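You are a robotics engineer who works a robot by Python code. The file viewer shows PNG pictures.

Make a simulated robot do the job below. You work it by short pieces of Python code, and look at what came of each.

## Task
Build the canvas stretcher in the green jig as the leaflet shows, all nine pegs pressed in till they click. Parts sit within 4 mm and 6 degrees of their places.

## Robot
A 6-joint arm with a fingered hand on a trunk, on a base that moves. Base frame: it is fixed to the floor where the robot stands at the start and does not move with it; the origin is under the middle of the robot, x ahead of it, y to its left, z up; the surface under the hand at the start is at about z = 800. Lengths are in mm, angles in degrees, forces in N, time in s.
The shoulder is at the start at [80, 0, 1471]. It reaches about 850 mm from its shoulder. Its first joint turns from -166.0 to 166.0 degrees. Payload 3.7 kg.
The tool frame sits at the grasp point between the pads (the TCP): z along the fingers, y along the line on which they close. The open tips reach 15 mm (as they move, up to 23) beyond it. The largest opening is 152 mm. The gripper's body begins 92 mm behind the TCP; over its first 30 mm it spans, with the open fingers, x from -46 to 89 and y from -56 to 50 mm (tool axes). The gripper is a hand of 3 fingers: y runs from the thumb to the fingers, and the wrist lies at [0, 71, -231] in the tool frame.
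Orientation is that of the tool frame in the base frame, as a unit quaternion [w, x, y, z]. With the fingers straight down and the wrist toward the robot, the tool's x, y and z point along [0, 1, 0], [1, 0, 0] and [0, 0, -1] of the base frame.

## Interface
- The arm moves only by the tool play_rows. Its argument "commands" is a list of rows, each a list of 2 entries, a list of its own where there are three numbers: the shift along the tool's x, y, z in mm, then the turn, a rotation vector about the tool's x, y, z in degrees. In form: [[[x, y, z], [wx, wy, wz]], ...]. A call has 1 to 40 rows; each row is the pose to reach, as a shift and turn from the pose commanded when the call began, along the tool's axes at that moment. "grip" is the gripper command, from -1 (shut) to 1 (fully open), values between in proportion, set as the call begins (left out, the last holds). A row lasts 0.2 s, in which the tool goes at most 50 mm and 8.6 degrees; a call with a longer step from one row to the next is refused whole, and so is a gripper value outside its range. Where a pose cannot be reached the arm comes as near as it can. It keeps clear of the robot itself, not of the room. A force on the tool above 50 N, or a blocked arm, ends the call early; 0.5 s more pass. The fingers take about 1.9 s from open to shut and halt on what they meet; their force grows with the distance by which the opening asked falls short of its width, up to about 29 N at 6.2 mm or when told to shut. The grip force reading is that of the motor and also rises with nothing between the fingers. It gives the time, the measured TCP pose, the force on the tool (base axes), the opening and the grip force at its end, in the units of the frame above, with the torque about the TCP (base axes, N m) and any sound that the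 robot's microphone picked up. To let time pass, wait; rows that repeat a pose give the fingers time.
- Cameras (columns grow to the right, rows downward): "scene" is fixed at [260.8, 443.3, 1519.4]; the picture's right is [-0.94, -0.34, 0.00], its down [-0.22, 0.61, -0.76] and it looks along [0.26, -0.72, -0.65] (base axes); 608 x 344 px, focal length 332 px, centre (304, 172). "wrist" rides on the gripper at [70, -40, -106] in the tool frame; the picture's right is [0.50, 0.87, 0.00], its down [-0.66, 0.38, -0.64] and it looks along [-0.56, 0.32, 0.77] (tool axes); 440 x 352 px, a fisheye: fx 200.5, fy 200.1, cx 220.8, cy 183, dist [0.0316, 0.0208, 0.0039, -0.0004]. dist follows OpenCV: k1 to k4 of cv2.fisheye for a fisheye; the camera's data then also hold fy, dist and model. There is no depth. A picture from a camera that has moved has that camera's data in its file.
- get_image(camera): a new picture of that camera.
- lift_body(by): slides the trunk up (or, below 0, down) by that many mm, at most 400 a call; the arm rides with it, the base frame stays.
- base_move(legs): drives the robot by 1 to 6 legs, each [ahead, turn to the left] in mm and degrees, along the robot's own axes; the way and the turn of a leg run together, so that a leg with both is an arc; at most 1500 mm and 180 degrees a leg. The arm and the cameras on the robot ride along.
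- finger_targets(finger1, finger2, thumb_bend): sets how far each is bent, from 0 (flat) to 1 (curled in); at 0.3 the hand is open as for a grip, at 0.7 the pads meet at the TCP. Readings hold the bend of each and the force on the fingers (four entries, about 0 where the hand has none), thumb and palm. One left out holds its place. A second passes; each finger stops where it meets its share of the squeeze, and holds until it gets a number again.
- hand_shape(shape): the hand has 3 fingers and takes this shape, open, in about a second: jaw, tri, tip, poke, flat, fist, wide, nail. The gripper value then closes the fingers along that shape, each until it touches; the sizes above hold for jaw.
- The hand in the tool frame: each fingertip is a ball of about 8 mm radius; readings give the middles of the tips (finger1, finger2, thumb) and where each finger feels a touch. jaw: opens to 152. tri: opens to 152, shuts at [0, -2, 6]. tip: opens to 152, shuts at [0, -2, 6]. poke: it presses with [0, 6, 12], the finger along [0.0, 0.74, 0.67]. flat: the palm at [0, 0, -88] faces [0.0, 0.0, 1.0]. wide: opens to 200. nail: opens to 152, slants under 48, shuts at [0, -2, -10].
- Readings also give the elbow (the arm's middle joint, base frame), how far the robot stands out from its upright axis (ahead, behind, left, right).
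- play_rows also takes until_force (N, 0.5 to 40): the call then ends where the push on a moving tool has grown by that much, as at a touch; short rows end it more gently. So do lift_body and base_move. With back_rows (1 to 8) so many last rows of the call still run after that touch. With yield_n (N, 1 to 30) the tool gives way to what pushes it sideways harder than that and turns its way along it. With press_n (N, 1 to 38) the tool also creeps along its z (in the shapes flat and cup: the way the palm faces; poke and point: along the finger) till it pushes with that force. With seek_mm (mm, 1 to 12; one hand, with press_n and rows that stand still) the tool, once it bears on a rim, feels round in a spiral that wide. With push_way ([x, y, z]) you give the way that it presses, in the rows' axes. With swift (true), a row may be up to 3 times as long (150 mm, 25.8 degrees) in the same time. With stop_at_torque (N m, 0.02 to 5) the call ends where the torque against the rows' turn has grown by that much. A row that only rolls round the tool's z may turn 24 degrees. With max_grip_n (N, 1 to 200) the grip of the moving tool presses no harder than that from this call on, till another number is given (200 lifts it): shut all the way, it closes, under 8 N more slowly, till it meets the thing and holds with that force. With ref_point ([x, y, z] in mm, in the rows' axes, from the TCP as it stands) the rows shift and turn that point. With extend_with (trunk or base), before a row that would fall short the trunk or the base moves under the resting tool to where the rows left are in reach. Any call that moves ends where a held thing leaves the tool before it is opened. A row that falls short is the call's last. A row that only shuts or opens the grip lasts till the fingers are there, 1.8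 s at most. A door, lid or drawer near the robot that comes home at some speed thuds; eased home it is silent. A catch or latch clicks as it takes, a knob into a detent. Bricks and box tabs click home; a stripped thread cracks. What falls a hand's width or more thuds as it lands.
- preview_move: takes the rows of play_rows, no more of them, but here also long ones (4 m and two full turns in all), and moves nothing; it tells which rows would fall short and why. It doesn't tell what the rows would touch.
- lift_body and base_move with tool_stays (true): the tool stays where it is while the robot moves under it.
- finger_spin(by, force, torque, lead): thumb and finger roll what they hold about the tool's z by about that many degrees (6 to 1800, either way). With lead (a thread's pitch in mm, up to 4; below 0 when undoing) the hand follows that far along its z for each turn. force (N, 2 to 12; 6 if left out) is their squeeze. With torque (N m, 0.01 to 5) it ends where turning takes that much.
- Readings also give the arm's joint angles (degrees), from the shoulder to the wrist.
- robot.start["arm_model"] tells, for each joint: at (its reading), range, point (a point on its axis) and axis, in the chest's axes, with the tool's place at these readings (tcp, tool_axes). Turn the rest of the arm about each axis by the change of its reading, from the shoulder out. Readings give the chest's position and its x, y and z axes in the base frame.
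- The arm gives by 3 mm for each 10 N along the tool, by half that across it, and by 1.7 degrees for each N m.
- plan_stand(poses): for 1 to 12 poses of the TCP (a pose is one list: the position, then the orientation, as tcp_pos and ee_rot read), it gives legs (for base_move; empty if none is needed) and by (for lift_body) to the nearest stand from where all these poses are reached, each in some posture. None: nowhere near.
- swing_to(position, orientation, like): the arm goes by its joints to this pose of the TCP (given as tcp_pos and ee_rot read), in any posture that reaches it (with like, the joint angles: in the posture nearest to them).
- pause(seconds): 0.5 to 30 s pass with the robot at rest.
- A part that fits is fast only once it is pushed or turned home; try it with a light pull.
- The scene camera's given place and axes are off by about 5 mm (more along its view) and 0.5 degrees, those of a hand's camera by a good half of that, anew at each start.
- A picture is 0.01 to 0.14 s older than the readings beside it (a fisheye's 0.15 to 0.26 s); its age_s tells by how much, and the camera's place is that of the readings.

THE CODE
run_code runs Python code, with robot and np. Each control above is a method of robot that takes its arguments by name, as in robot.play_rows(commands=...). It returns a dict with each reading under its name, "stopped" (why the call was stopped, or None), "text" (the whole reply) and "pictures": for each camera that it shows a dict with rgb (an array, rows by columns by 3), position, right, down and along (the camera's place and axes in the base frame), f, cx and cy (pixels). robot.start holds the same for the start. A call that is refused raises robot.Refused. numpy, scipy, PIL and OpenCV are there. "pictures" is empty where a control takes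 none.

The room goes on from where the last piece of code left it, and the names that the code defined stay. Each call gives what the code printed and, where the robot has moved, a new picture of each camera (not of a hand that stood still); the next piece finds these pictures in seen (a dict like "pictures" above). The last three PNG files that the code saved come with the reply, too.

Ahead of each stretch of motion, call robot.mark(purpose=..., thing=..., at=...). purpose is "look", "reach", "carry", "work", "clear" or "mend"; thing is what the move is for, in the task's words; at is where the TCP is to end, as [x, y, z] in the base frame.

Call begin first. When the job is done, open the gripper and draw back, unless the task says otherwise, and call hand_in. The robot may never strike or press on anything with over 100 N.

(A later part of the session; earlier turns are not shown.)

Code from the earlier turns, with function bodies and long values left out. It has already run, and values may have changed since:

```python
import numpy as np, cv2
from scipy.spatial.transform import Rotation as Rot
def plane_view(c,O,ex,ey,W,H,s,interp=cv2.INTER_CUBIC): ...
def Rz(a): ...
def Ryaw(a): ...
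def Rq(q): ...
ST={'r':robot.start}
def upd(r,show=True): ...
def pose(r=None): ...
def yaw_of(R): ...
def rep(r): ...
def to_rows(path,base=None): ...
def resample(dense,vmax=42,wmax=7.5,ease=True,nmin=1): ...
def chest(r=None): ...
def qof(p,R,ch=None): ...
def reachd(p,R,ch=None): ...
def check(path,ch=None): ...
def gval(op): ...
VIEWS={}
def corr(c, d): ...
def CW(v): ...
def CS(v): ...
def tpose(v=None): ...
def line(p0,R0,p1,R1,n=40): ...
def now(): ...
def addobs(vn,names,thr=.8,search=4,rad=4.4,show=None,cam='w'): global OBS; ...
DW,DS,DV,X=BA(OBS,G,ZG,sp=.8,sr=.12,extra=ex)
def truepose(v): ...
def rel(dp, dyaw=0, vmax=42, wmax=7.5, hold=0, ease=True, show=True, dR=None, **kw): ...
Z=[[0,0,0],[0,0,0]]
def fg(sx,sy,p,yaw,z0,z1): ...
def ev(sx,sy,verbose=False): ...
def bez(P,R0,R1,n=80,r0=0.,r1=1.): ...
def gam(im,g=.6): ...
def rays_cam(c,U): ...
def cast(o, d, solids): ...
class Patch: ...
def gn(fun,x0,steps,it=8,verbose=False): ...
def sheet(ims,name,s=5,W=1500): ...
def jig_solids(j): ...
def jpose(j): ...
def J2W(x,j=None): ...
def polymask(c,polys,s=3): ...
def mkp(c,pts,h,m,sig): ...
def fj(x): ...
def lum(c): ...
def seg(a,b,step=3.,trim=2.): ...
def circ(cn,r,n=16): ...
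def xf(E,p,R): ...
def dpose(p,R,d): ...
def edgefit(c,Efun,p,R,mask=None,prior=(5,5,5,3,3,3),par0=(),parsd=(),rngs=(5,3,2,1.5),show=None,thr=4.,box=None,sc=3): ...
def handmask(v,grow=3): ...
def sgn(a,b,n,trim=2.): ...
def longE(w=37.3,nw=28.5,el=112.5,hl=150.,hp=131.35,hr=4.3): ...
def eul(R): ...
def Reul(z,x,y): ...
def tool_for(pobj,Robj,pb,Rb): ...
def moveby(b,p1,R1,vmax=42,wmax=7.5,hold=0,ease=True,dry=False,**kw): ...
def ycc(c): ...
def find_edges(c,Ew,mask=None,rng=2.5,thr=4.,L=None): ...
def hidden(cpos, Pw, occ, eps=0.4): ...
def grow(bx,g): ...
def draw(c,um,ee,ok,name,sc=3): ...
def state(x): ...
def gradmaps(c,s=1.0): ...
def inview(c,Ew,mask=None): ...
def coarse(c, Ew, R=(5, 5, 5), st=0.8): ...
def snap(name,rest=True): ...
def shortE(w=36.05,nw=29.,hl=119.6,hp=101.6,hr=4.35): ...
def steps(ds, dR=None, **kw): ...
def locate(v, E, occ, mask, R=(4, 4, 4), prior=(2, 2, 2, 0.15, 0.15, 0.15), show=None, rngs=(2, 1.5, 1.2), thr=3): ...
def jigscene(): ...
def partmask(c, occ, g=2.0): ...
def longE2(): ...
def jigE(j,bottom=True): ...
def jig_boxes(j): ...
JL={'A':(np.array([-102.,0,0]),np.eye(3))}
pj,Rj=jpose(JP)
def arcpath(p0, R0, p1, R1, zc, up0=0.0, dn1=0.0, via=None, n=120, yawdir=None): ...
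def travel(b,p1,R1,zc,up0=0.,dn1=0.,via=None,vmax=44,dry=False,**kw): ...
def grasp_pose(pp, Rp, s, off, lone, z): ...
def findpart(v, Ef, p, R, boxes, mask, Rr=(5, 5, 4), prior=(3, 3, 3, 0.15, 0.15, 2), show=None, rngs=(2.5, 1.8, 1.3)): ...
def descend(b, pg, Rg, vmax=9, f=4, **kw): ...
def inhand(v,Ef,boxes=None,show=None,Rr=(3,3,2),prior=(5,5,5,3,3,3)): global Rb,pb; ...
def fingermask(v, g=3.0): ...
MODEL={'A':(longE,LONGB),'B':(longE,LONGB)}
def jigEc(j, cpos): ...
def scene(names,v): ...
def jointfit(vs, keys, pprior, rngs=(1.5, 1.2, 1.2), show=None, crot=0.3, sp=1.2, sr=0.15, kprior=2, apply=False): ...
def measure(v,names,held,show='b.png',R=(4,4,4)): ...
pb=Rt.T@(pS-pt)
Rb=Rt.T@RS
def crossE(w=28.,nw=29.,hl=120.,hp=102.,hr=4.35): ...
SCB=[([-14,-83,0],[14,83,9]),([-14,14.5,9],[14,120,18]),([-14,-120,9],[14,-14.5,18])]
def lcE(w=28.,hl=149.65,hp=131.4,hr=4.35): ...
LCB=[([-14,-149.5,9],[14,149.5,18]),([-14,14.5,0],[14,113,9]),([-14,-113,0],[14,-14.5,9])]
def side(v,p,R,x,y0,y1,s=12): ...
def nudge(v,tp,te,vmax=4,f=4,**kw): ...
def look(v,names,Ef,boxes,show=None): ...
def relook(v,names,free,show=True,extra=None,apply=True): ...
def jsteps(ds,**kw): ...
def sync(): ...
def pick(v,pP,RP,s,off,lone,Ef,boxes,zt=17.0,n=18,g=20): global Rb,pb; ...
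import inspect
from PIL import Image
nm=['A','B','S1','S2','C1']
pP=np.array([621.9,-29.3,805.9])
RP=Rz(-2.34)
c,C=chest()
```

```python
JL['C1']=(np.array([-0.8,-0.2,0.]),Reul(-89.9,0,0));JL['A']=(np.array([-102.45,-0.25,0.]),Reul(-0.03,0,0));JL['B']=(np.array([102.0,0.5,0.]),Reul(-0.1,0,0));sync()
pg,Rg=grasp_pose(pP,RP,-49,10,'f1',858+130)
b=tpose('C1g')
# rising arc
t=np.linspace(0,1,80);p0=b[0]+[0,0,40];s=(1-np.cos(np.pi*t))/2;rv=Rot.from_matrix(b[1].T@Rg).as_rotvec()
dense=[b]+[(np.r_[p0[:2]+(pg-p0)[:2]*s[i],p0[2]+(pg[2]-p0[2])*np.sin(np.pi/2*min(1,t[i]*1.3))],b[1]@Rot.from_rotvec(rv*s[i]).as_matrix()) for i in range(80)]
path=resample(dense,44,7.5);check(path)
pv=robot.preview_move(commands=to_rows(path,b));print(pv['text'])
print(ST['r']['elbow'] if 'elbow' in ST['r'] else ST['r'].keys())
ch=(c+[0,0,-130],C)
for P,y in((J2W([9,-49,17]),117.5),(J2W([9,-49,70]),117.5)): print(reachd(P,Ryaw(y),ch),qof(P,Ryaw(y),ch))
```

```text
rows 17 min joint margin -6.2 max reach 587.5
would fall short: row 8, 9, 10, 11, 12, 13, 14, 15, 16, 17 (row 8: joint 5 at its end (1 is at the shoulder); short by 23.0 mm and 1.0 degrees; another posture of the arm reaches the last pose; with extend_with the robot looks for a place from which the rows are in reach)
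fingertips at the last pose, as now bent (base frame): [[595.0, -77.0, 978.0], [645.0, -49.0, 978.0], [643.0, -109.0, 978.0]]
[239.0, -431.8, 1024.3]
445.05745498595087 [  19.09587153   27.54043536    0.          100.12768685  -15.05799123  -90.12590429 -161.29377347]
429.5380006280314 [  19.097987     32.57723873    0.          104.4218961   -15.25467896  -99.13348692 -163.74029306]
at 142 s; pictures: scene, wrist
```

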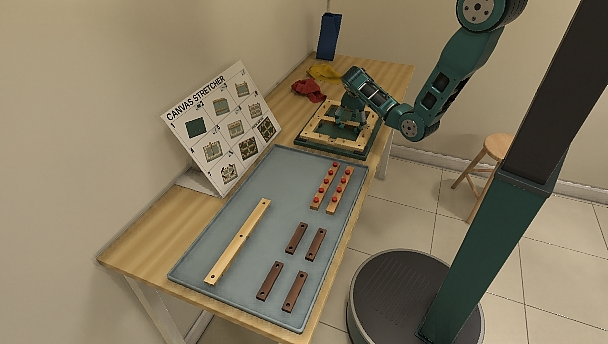

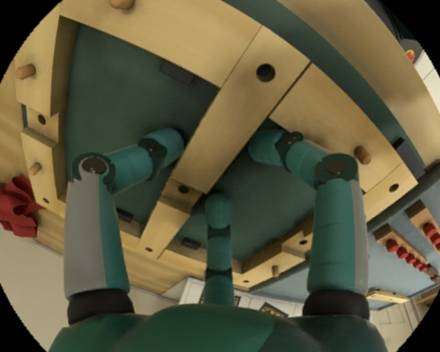

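```python
for dz in(-105,-115,-125):
  ch=(c+[0,0,dz],C)
  for z in(823.4,850,858):
    pg,Rg=grasp_pose(pP,RP,-49,10,'f1',z);q=qof(pg,Rg,ch);print(dz,z,round(reachd(pg,Rg,ch),1),None if q is None else np.round(q))
def risearc(b,pg,Rg,up0=40,k=1.,via=(0,0),yb=0):
    t=np.linspace(0,1,80);p0=b[0]+[0,0,up0];s=(1-np.cos(np.pi*t))/2;rv=Rot.from_matrix(b[1].T@Rg).as_rotvec()
    return [b]+[(np.r_[p0[:2]+(pg-p0)[:2]*s[i]+np.array(via)*4*s[i]*(1-s[i]),p0[2]+(pg[2]-p0[2])*s[i]**k],Rz(yb*4*s[i]*(1-s[i]))@b[1]@Rot.from_rotvec(rv*s[i]).as_matrix()) for i in range(80)]
pg,Rg=grasp_pose(pP,RP,-49,10,'f1',852+115)
for k in(.7,1,1.5):
  for yb in(0,10,20):
    path=resample(risearc(b,pg,Rg,40,k,yb=yb),44,7.5);print(k,yb,end=' ');check(path)
```

```text
-105 823.4 604.0 [-60.  60.   0.  25. -39. -94. -78.]
-105 850 595.9 [ -60.   58.    0.   36.  -40. -101.  -83.]
-105 858 593.7 [ -60.   58.    0.   38.  -40. -102.  -84.]
-115 823.4 600.8 [-60.  59.   0.  30. -39. -97. -80.]
-115 850 593.2 [ -60.   58.    0.   38.  -40. -103.  -84.]
-115 858 591.1 [ -60.   58.    0.   40.  -40. -104.  -86.]
-125 823.4 597.8 [ -60.   58.    0.   34.  -40. -100.  -82.]
-125 850 590.6 [ -60.   58.    0.   41.  -40. -104.  -86.]
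-125 858 588.6 [ -60.   58.    0.   42.  -41. -106.  -87.]
0.7 0 rows 17 min joint margin -1.7 max reach 592.6
0.7 10 rows 17 min joint margin 2.5 max reach 592.6
0.7 20 rows 17 min joint margin 5.9 max reach 592.6
1 0 rows 17 min joint margin -0.8 max reach 592.6
1 10 rows 17 min joint margin 3.3 max reach 592.6
1 20 rows 17 min joint margin 6.5 max reach 592.6
1.5 0 rows 17 min joint margin 0.5 max reach 592.6
1.5 10 rows 17 min joint margin 4.4 max reach 592.6
1.5 20 rows 17 min joint margin 7.2 max reach 592.6
at 142 s; pictures: none, as the robot has not moved
```

```python
pg,Rg=grasp_pose(pP,RP,-49,10,'f1',855+115)
path=resample(risearc(b,pg,Rg,40,1.3,yb=13),44,7.5);check(path)
pv=robot.preview_move(commands=to_rows(path,b));print(pv['text'])
if 'every row is in reach' in pv['text']:
    robot.mark(purpose='reach',thing='long cross bar',at=[float(x) for x in pg-[0,0,146]])
    r=upd(robot.play_rows(commands=to_rows(path,b)))
    r=upd(robot.lift_body(by=-115))
    w=snap('C2a');DV['C2a']=np.zeros(6);m=fingermask('C2a')
    pP,RP=findpart('C2a',lcE,pP,RP,LCB,m,Rr=(4,4,2),show='a.png')
    pP,RP=findpart('C2a',lcE,pP,RP,LCB,m,Rr=(1,1,1),show='a.png')
```

```text
rows 17 min joint margin 4.7 max reach 591.9
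every row is in reach
fingertips at the last pose, as now bent (base frame): [[595.0, -77.0, 960.0], [645.0, -49.0, 960.0], [643.0, -109.0, 960.0]]
t=146.2 stop=None p=[626.5 -78.2 965.8] yaw=117.54 zax=[-0.42 -0.22] F=[0.2, 0.7, 0.1] M=[-0.02, 0.05, -0.01] open=52.2 gf=0.0 ff=[0.0, 0.0, 0.1, 0.1, 0.1, 0.0] tips=[[30.5, 16.1, 5.9], [-28.6, 16.4, 6.1], [-0.2, -34.4, 6.6]] q=[-59.8, 57.7, 0.0, 39.1, -40.1, -103.7, -84.9] ch=[83.7, -357.7, 1352.9]
   >> joints allow a turn about the tool's z of: [10.0, -80.0]
t=148.1 stop=None p=[626.  -79.2 852.4] yaw=117.54 zax=[-0.45 -0.11] F=[0.9, -0.1, -0.7] M=[0.03, 0.0, 0.03] open=52.2 gf=0.0 ff=[0.0, 0.0, 0.0, 0.0, 0.0, 0.1] tips=[[30.5, 16.1, 5.9], [-28.6, 16.4, 6.1], [-0.2, -34.4, 6.6]] q=[-59.7, 57.7, 0.0, 39.4, -40.1, -103.8, -85.1] ch=[83.1, -356.2, 1238.7]
part [622.15 -28.11 805.82] [-2.28  0.18 -1.93] coarse [-0.8  1.6  0.4] 189 0.97
part [622.16 -28.12 805.81] [-2.28  0.2  -1.94] coarse [-0.2 -0.2 -0.2] 189 0.97
at 149 s; pictures: scene, wrist, a.png
```

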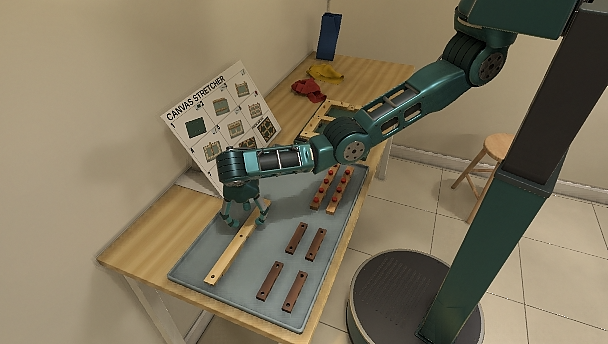

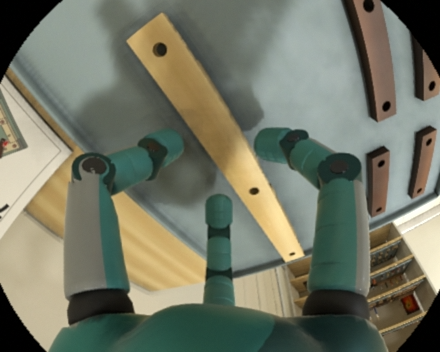

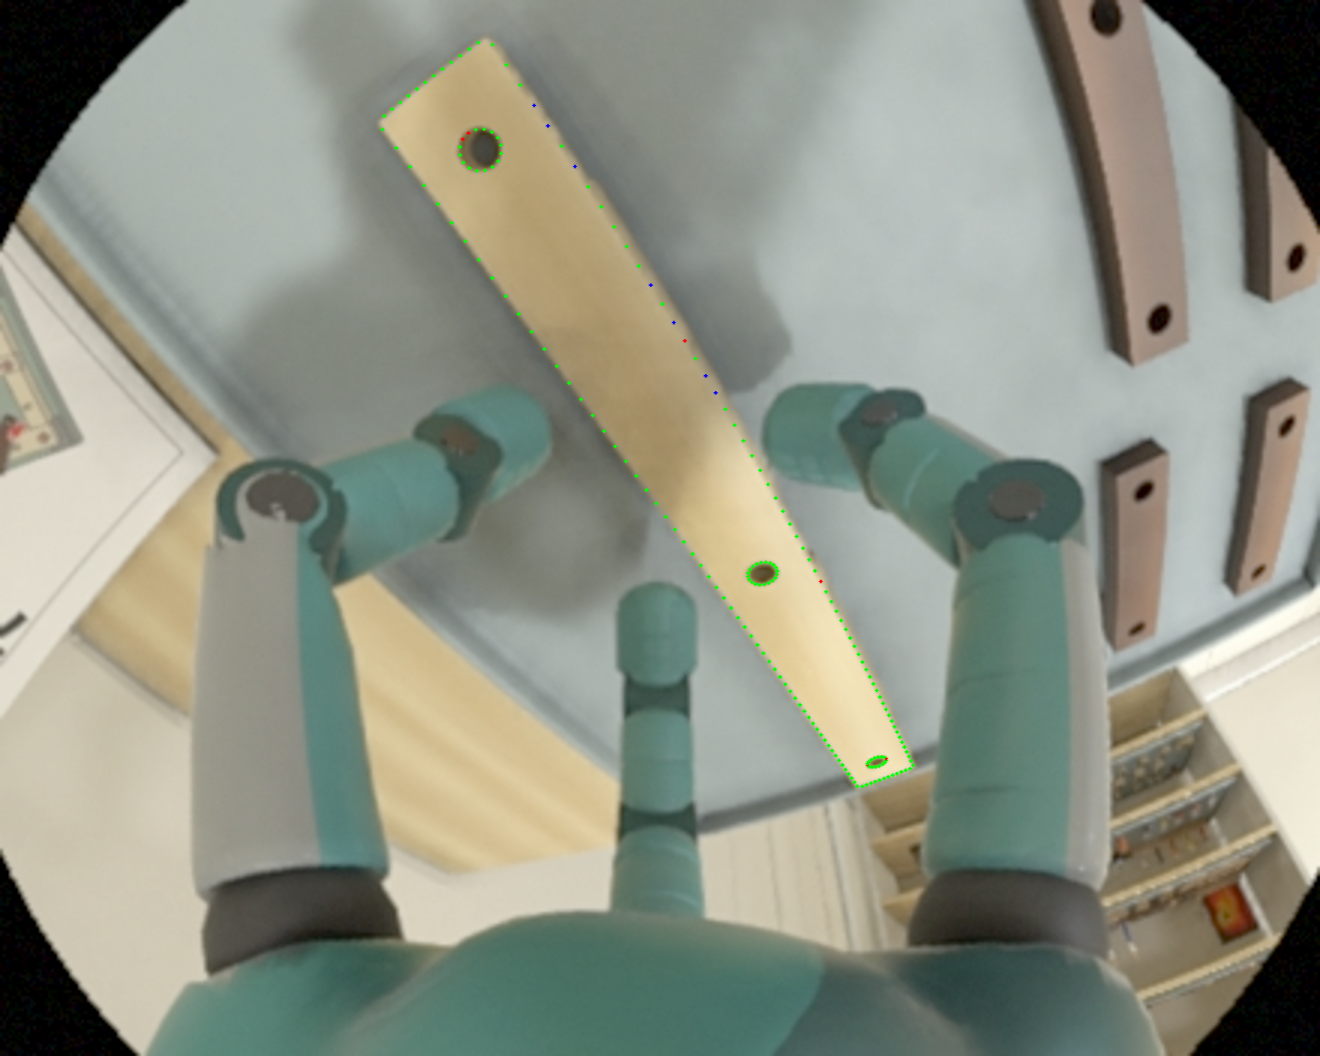

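```python
pP=pP+RP@np.array([0,0,18])-[0,0,18];RP=Rz(-2.28);print(pP)
def pick(v,pP,RP,s,off,lone,Ef,boxes,zt=17.0,n=18,g=20,pre=None,vmax=5):
    global pb,Rb
    pg,Rg=grasp_pose(pP,RP,s,off,lone,pP[2]+zt);print(pg)
    r=descend(tpose(v),pg,Rg,vmax=vmax,**({} if pre is None else dict(grip=gval(pre))))
    if r['stopped'] is not None: return False
    r=upd(robot.play_rows(commands=[Z,Z,Z],grip=gval(g),max_grip_n=n),False)
    snap(v+'_g');rep(ST['r'])
    pb=Rg.T@(pP-pg);Rb=Rg.T@RP
    inhand(v+'_g',Ef,boxes,Rr=(4,4,3));inhand(v+'_g',Ef,boxes,show='a.png')
    f=ST['r']['finger forces'];return min(f[0],f[1],f[4])>3
ok=pick('C2a',pP,RP,-48,9.5,'f1',lcE,LCB,zt=17.8,n=18,g=18,pre=57);print(ok)
```

```text
[621.54567963 -28.15722832 805.79518823]
[629.12857462 -76.49716733 823.59518823]
t=150.3 stop=None p=[627.8 -76.1 824.3] yaw=117.54 zax=[0.08 0.14] F=[-0.2, -0.3, 0.4] M=[0.02, -0.04, 0.01] open=56.8 gf=0.1 ff=[0.0, 0.0, 0.0, 0.0, 0.0, 0.0] tips=[[32.3, 18.0, 5.9], [-31.9, 17.1, 6.1], [0.4, -36.7, 6.4]] q=[-59.9, 59.2, 0.0, 30.0, -39.3, -97.5, -79.6] ch=[83.3, -356.1, 1238.7]
   >> joints allow a turn about the tool's z of: [0.0, -80.0]
   cam-derived [629.2 -76.1 825.7] 117.6 [0.09 0.13]
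t=152.2 stop=None p=[627.9 -76.3 824.3] yaw=117.54 zax=[0.08 0.14] F=[0.4, -0.2, 0.4] M=[0.02, 0.03, 0.01] open=28.4 gf=18.1 ff=[22.8, 12.1, 0.1, 0.1, 11.1, 0.0] tips=[[27.9, 15.4, 7.5], [-12.1, 6.6, 2.4], [0.4, -11.7, 3.2]] q=[-59.8, 59.1, 0.0, 30.1, -39.2, -97.5, -79.7] ch=[83.3, -356.2, 1238.7]
   >> mean force: [0.11, 0.09, 0.56]
   >> touch: [[22.4, 13.9, 7.1], [-8.0, 8.9, 8.2], [5.3, -10.1, 2.7]]
in hand [-12.94  47.68  16.9 ] [-118.44    0.07   -7.89] 162 0.93
in hand [-12.97  47.66  16.9 ] [-118.44    0.07   -8.02] 162 0.93
True
at 152 s; pictures: scene, wrist, a.png
```

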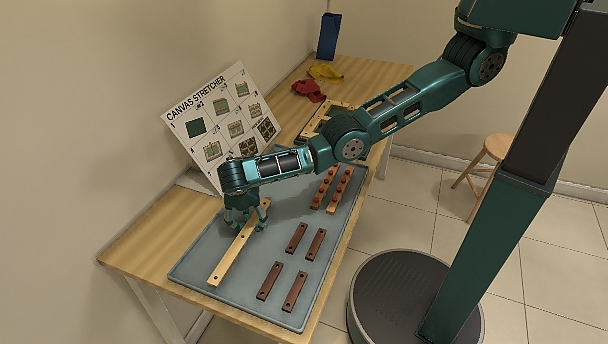

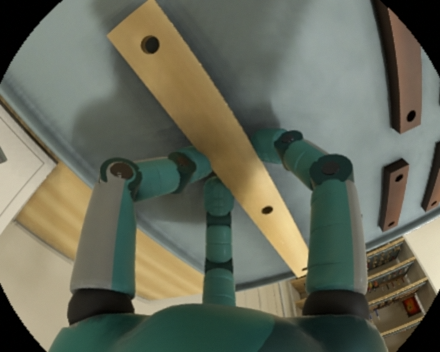

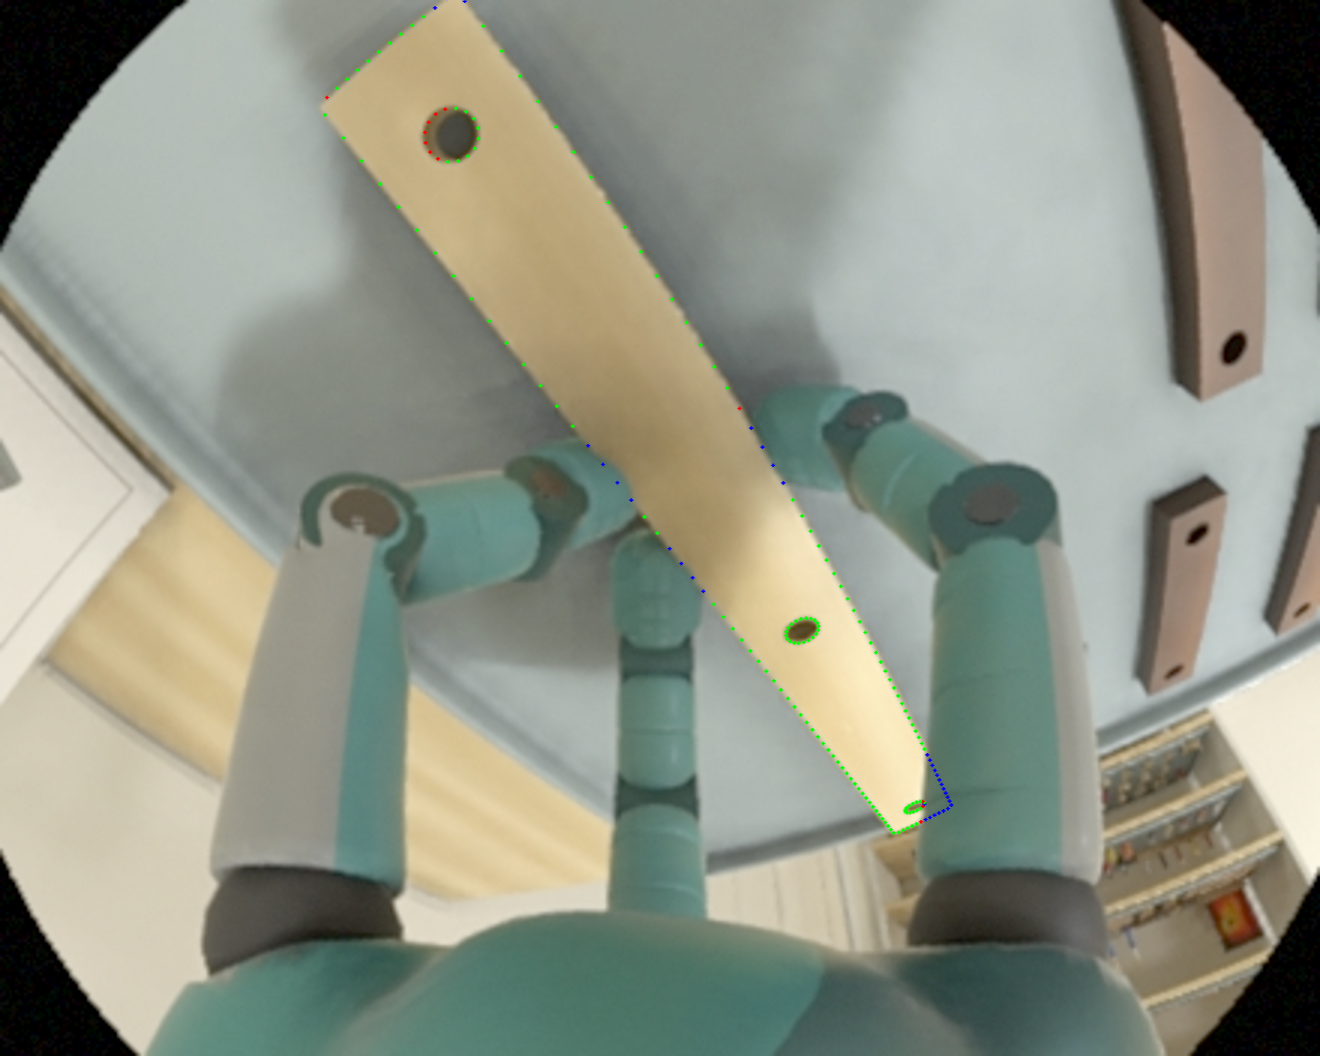

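```python
robot.mark(purpose='carry',thing='long cross bar',at=[float(x) for x in J2W([9,-48,17])])
r=steps([(0,0,3),(0,0,8),(0,0,14),(0,0,18)])
snap('C2b');rep(ST['r']);inhand('C2b',lcE,LCB,Rr=(4,4,4));inhand('C2b',lcE,LCB,show='a.png')
```

```text
t=153.2 stop=None p=[628.1 -78.5 842.6] yaw=117.54 zax=[0.22 0.05] F=[-0.5, 0.2, -0.7] M=[-0.05, -0.03, 0.0] open=28.5 gf=18.2 ff=[22.7, 10.8, 0.1, 0.0, 11.9, 0.0] tips=[[27.9, 15.4, 7.5], [-10.6, 6.6, 2.1], [0.0, -12.4, 2.0]] q=[-59.8, 57.8, 0.0, 37.0, -39.9, -101.7, -83.3] ch=[83.4, -356.1, 1238.7]
   >> touch: [[24.3, 13.5, 7.2], [-6.2, 9.0, 9.1], [5.4, -9.6, 3.5]]
   >> joints allow a turn about the tool's z of: [10.0, -80.0]
   cam-derived [629.  -76.1 843.8] 117.68 [0.16 0.05]
t=153.7 stop=None p=[627.9 -78.6 842.1] yaw=117.54 zax=[0.11 0.03] F=[0.2, 0.5, -0.9] M=[-0.04, 0.01, 0.0] open=28.5 gf=18.1 ff=[22.8, 10.8, 0.1, 0.0, 11.9, 0.1] tips=[[27.9, 15.4, 7.5], [-10.6, 6.6, 2.1], [0.0, -12.4, 2.0]] q=[-59.8, 57.8, 0.0, 36.8, -39.9, -101.7, -83.2] ch=[83.4, -356.1, 1238.7]
   >> mean force: [0.32, 0.25, -0.63]
   >> touch: [[23.9, 14.0, 7.0], [-6.3, 9.3, 8.5], [4.6, -10.2, 4.2]]
in hand [-12.38  47.28  20.63] [-118.35   -4.15   -8.63] 168 0.93
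in hand [-12.4   47.27  20.63] [-118.35   -4.15   -8.7 ] 168 0.93
at 154 s; pictures: scene, wrist, a.png
```

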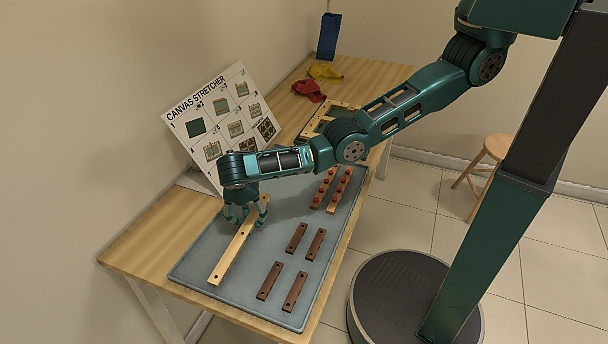

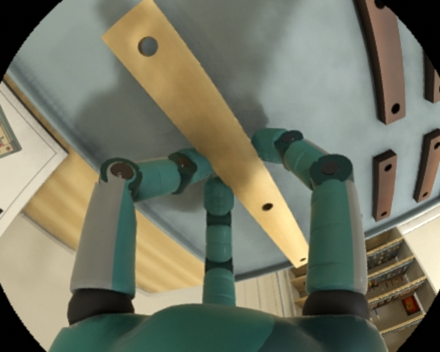

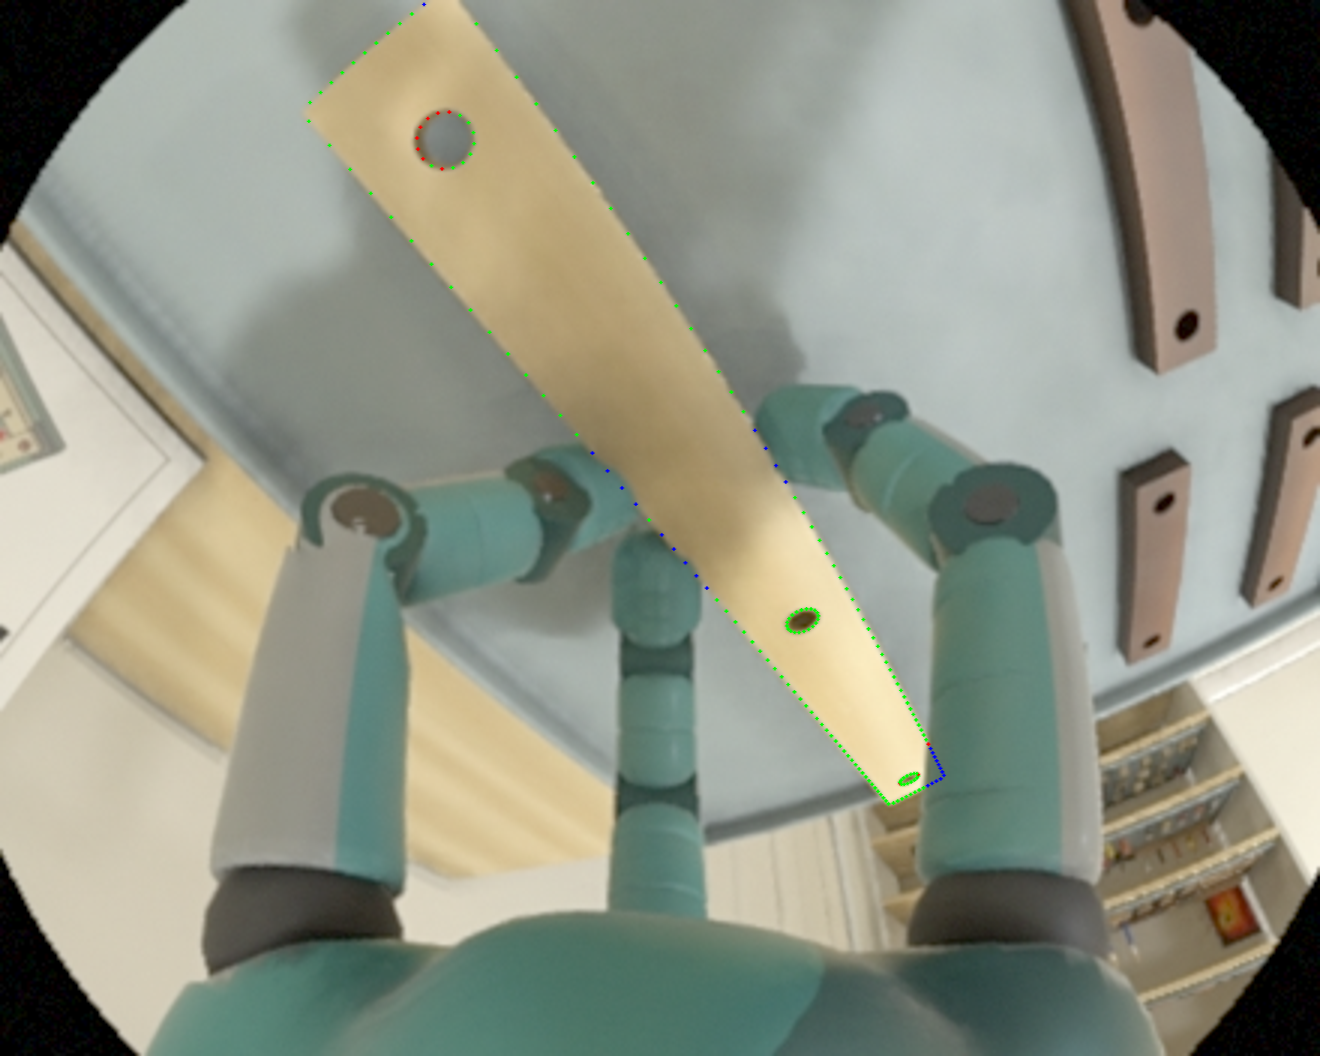

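```python
upd(robot.pause(seconds=1.0),False);snap('C2c',rest=False);rep(ST['r']);inhand('C2c',lcE,LCB);inhand('C2c',lcE,LCB)
p1,R1=tool_for(J2W([-1,0.1,36]),Rj@Reul(-0.1,0,0),pb,Rb);print(p1,yaw_of(R1),np.degrees(R1[:2,2]))
c,C=chest();b=tpose('C2c')
for dz in(0,40,50,60):
    ch=(c+[0,0,dz],C);b2=(b[0]+[0,0,dz],b[1])
    for yb in(0,10,20):
        d=arcpath(*b2,p1,R1,897,up0=0);n=len(d)
        d=[(p,Rz(yb*np.sin(np.pi*(1-np.cos(np.pi*i/(n-1)))/2))@R) for i,(p,R) in enumerate(d)]
        print(dz,yb,end=' ');check(resample(d,42,7.5),ch)
    p2,R2=tool_for(J2W([-1,0.1,0]),Rj@Reul(-0.1,0,0),pb,Rb);print(np.round(qof(p2,R2,ch)))
```

```text
t=154.7 stop=None p=[627.9 -78.6 842.2] yaw=117.54 zax=[0.11 0.03] F=[0.2, 0.6, -0.1] M=[-0.04, -0.03, 0.0] open=28.5 gf=18.3 ff=[22.7, 10.8, 0.1, 0.1, 11.9, 0.0] tips=[[27.9, 15.4, 7.5], [-10.6, 6.6, 2.1], [0.0, -12.4, 2.0]] q=[-59.8, 57.9, 0.0, 36.8, -39.9, -101.7, -83.2] ch=[83.4, -356.1, 1238.7]
   >> mean force: [-0.05, 0.13, -0.63]
   >> touch: [[24.4, 13.6, 6.9], [-6.2, 8.9, 9.1], [5.2, -10.4, 3.1]]
in hand [-12.41  47.26  20.62] [-118.35   -4.15   -8.74] 168 0.93
in hand [-12.41  47.26  20.62] [-118.35   -4.15   -8.75] 168 0.93
[ 522.03470792 -707.29312884  872.79170403] 115.07079465305685 [-8.49791618  4.5292497 ]
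0 0 rows 19 min joint margin -5.2 max reach 590.6
0 10 rows 19 min joint margin -1.8 max reach 590.5
0 20 rows 19 min joint margin 1.0 max reach 590.4
[  18.   33.    0.   86.  -18.  -92. -160.]
40 0 rows 18 min joint margin -0.3 max reach 585.9
40 10 rows 18 min joint margin 3.1 max reach 585.3
40 20 rows 18 min joint margin 5.8 max reach 584.7
[  18.   31.    0.   81.  -19.  -86. -158.]
50 0 rows 18 min joint margin 1.0 max reach 585.4
50 10 rows 18 min joint margin 4.5 max reach 584.6
50 20 rows 18 min joint margin 7.1 max reach 583.9
[  18.   31.    0.   80.  -19.  -84. -157.]
60 0 rows 18 min joint margin 2.4 max reach 587.6
60 10 rows 18 min joint margin 5.8 max reach 586.9
60 20 rows 18 min joint margin 8.5 max reach 586.2
[  18.   30.    0.   79.  -19.  -82. -157.]
at 155 s; pictures: scene, wrist
```

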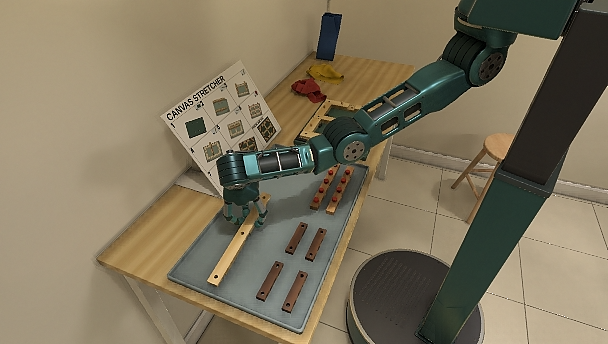

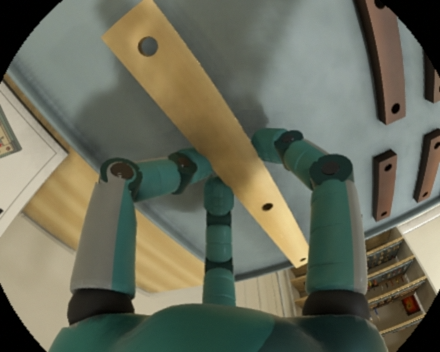

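```python
r=upd(robot.lift_body(by=56))
b=tpose();print(b[0])
p1,R1=tool_for(J2W([-1,-0.5,30]),Rj@Reul(-0.1,-2.5,-1.5),pb,Rb)
d=arcpath(*b,p1,R1,899,up0=0);n=len(d)
d=[(p,Rz(9*np.sin(np.pi*(1-np.cos(np.pi*i/(n-1)))/2))@R) for i,(p,R) in enumerate(d)]
path=resample(d,40,7.5);check(path)
pv=robot.preview_move(commands=to_rows(path,b));print(pv['text'])
if 'every row is in reach' in pv['text']:
    r=upd(robot.play_rows(commands=to_rows(path,b)))
    look('C2d',nm,lcE,LCB,show='a.png')
```

```text
t=156.1 stop=None p=[627.9 -78.8 897.9] yaw=117.54 zax=[0.11 0.03] F=[-0.1, 0.4, -0.7] M=[-0.02, 0.01, 0.0] open=28.5 gf=17.7 ff=[22.7, 10.9, 0.1, 0.0, 11.9, 0.1] tips=[[27.9, 15.4, 7.5], [-10.6, 6.6, 2.1], [0.0, -12.4, 2.0]] q=[-59.9, 57.9, 0.0, 37.0, -39.9, -101.8, -83.3] ch=[83.0, -356.0, 1293.5]
   >> touch: [[24.1, 13.1, 7.0], [-6.6, 9.5, 9.3], [5.0, -9.5, 2.3]]
[628.25389056 -76.27822669 898.60164246]
rows 19 min joint margin 4.6 max reach 585.5
every row is in reach
fingertips at the last pose, as now bent (base frame): [[491.0, -706.0, 863.0], [531.0, -699.0, 864.0], [529.0, -720.0, 864.0]]
t=160.3 stop=None p=[ 524.8 -708.9  868.3] yaw=115.35 zax=[-7.08  2.26] F=[-0.1, 0.1, -1.0] M=[-0.02, -0.03, -0.02] open=28.4 gf=18.1 ff=[22.0, 10.4, 0.0, 0.1, 11.5, 0.0] tips=[[27.9, 15.4, 7.5], [-11.4, 6.1, 1.2], [-0.7, -11.8, 1.9]] q=[17.1, 30.6, 0.0, 86.1, -19.5, -86.9, -158.4] ch=[83.1, -356.3, 1293.4]
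   >> touch: [[24.2, 13.5, 6.6], [-5.7, 9.0, 8.3], [4.8, -8.7, 2.9]]
   >> joints allow a turn about the tool's z of: [80.0, -10.0]
   rest [0.29, 0.17, -0.65] [-0.05, -0.02, 0.0] [22.0, 10.6, 0.0, 0.0, 11.6, 0.0]
in hand [-12.74  46.7   21.86] [-118.68   -5.77   -9.63] 165 0.9
in hand [-12.72  46.71  21.88] [-118.68   -5.78   -9.5 ] 168 0.92
C2d located [ 524.6 -708.6  869.6] 115.14 [-7.03  2.01] d [ 2.57  0.39 -0.49  0.2  -0.3   0.16] n 454 inl 0.66
part in jig [ 2.37 -2.14 29.02] [-0.21 -4.14 -2.33]
at 161 s; pictures: scene, wrist, a.png, b.png
```

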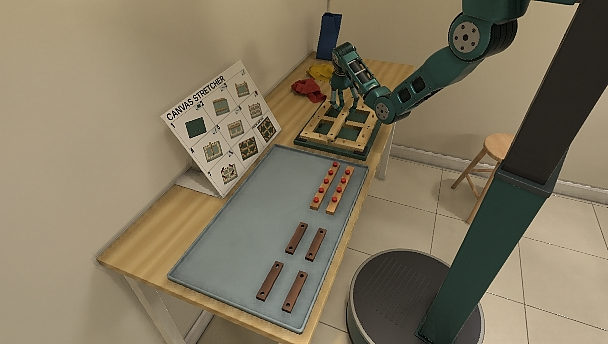

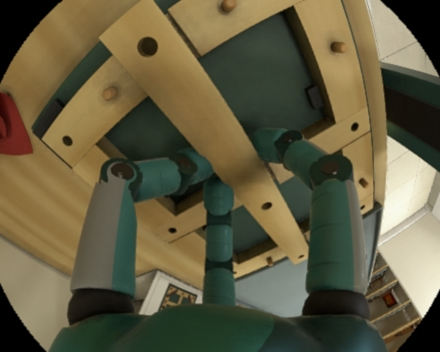

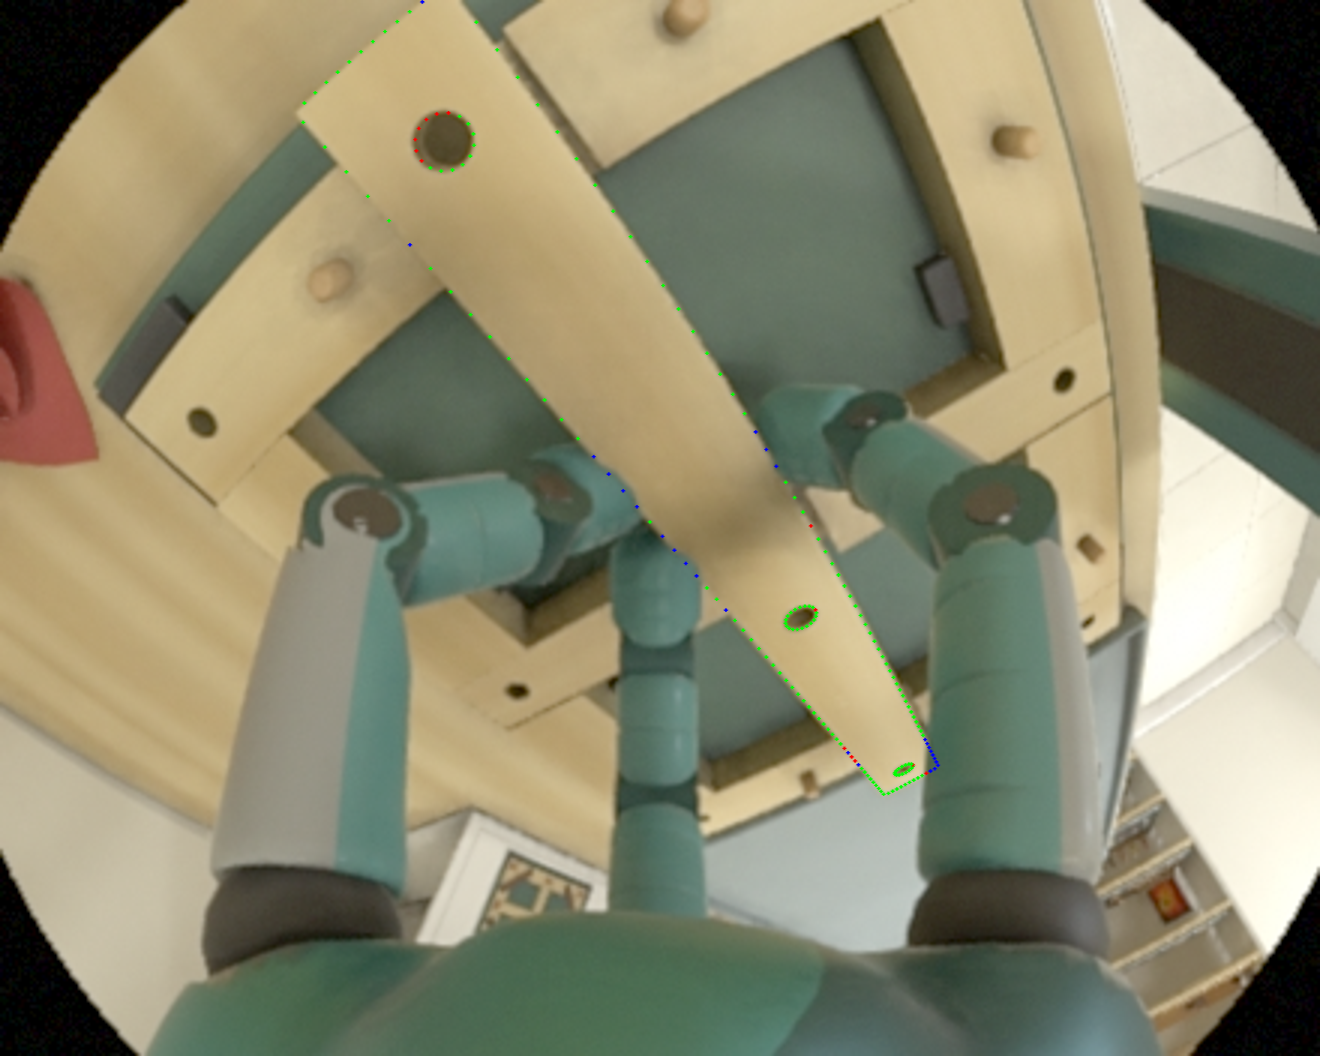

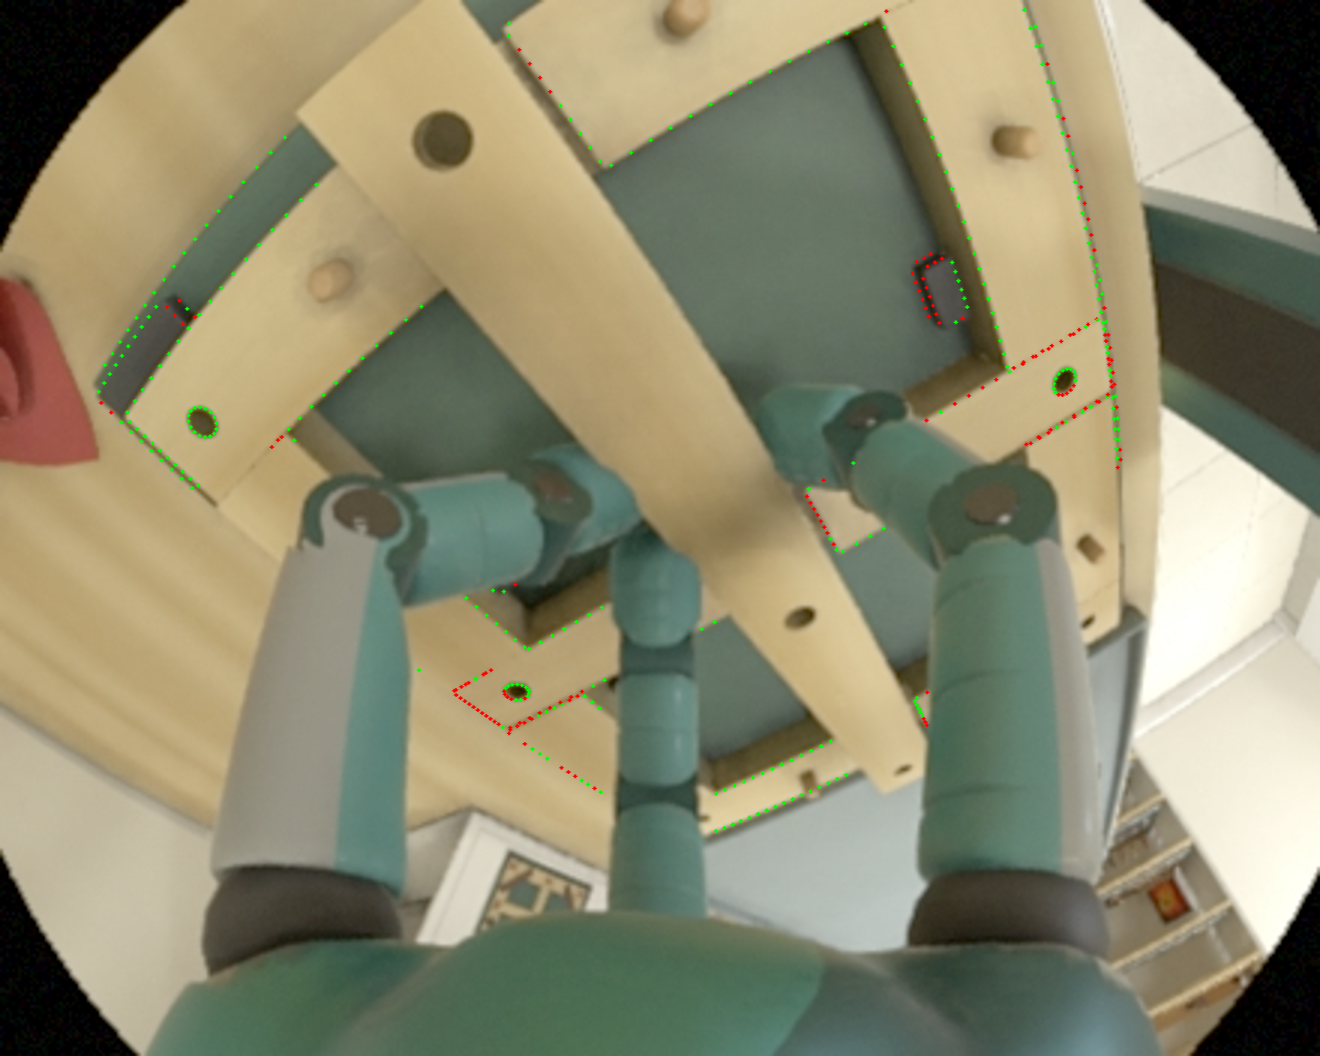

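```python
MID=[.8,.8,.01,.01,.01,.3]
jointfit({'C2d':nm},[],{k:MID for k in nm},show='C2d',rngs=(2,1.5,1.2))
jointfit({'C2d':nm,'C1g':nm},[],{k:MID for k in nm},show='C2d',rngs=(2,1.5,1.2),apply=True)
pt,Rt=truepose('C2d');print('part in jig',np.round(Rj.T@(pt+Rt@pb-pj),2),eul(Rj.T@Rt@Rb))
c=corr(VIEWS['C2d']['w'],DV['C2d'])
def jview(v,x0,x1,y0,y1,z,s,name):
    im=plane_view(CS(v) if False else corr(corr(VIEWS[v]['w'],DW),DV[v]),J2W([x1,y1,z]),-Rj[:,1],-Rj[:,0],y1-y0,x1-x0,s)
    Image.fromarray(im).save(name)
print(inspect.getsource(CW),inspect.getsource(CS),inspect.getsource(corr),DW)
```

```text
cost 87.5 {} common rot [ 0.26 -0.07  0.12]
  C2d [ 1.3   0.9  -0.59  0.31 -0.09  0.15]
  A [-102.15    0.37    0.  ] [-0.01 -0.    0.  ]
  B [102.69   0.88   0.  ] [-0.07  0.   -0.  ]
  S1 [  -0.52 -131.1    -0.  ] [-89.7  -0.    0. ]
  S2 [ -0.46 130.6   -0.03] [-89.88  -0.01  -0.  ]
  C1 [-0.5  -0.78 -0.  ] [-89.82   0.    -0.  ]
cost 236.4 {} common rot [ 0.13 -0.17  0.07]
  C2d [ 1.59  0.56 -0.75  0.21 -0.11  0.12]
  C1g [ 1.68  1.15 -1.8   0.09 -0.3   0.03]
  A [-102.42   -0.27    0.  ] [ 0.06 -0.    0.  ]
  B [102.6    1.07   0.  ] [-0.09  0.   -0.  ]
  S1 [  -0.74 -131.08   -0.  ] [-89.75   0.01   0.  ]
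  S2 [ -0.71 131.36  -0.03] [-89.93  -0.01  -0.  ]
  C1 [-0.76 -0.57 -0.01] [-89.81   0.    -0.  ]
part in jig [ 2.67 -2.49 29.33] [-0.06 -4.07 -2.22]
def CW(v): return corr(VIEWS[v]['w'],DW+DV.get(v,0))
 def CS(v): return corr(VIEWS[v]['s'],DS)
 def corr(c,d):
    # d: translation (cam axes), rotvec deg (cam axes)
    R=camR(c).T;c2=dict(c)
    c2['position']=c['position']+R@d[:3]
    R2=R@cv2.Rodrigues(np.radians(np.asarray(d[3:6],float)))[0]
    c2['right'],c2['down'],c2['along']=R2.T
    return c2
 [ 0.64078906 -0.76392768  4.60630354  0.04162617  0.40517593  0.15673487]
at 161 s; pictures: a.png
```

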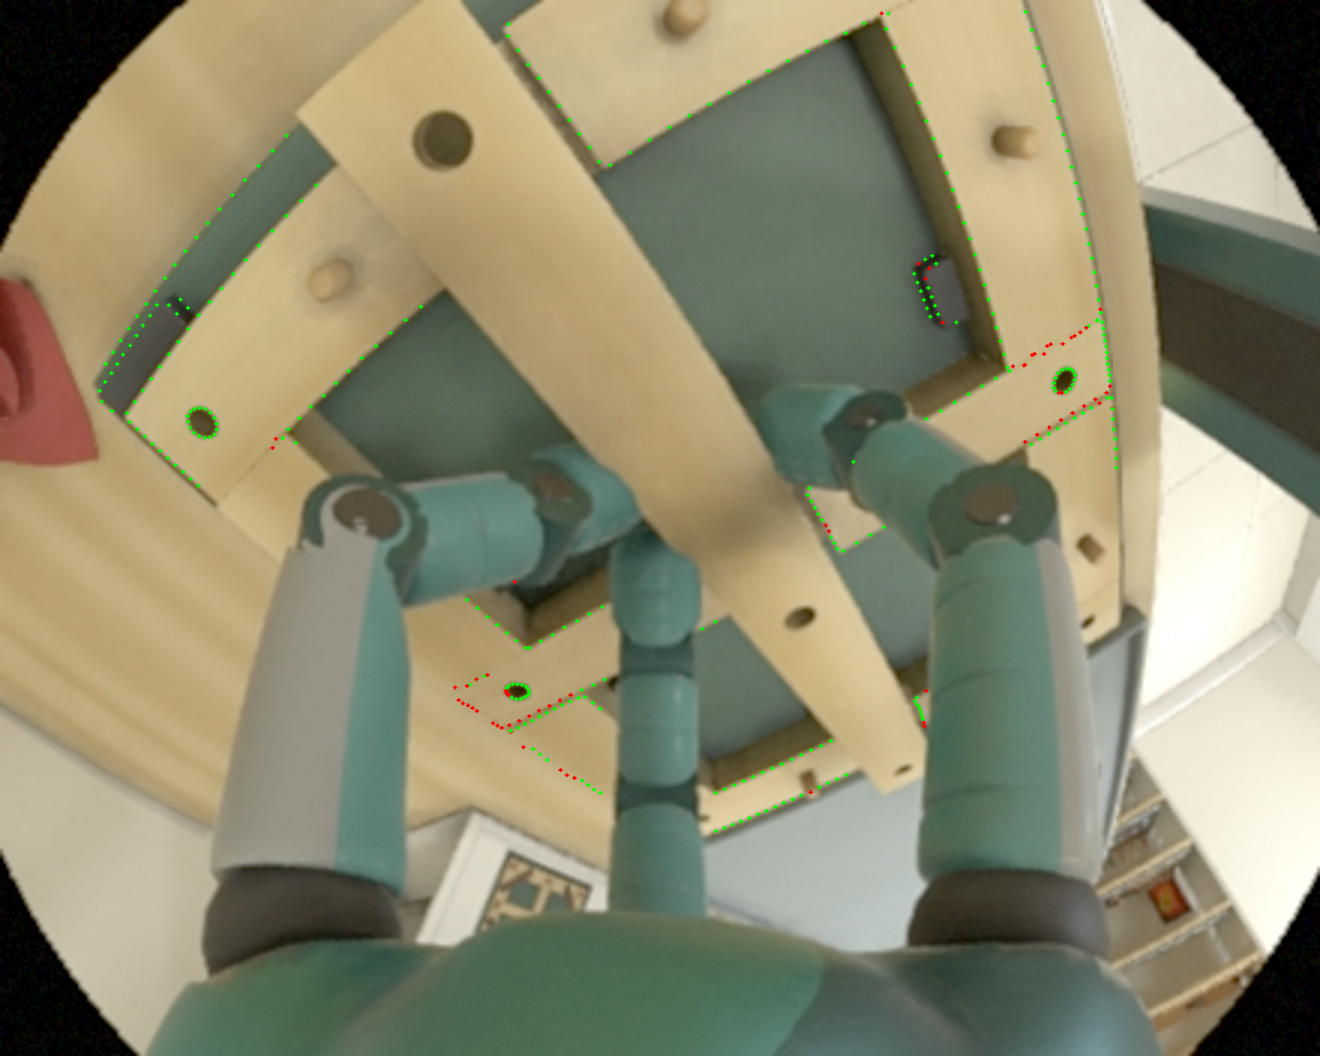

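```python
r=nudge('C2d',[-0.57,-1.0,18.0],[-0.02,-3.0,-1.2],vmax=3)
look('C2e',nm,lcE,LCB,show='a.png')
```

```text
shift [ -2.9   1.3 -12.5] reach 499.4
t=162.1 stop=None p=[ 521.4 -708.6  854.1] yaw=115.29 zax=[-8.    3.22] F=[-0.7, -1.2, 0.1] M=[-0.01, -0.02, 0.01] open=27.9 gf=17.8 ff=[22.1, 10.4, 0.1, 0.0, 11.5, 0.0] tips=[[27.9, 15.4, 7.5], [-11.4, 6.1, 1.2], [-0.7, -11.8, 1.9]] q=[17.2, 30.3, 0.0, 83.8, -19.3, -85.5, -158.0] ch=[83.1, -356.5, 1293.4]
   >> touch: [[24.5, 13.9, 7.5], [-5.6, 8.7, 7.8], [5.2, -9.1, 2.7]]
   >> joints allow a turn about the tool's z of: [80.0, -10.0]
   cam-derived [ 523.8 -707.3  855.4] 115.44 [-7.93  3.1 ]
   rest [0.49, 0.35, -0.5] [-0.04, -0.02, -0.03] [22.1, 10.5, 0.0, 0.0, 11.7, 0.0]
in hand [-12.54  46.69  21.95] [-118.67   -5.84   -8.95] 168 0.95
in hand [-12.53  46.7   21.95] [-118.67   -5.84   -8.88] 168 0.94
C2e located [ 522.5 -707.2  856.5] 115.26 [-7.99  2.95] d [ 1.45  0.29 -1.02  0.16 -0.13  0.14] n 457 inl 0.79
part in jig [-0.4  -0.64 16.9 ] [ 0.04 -3.27 -0.71]
at 163 s; pictures: scene, wrist, a.png, b.png
```

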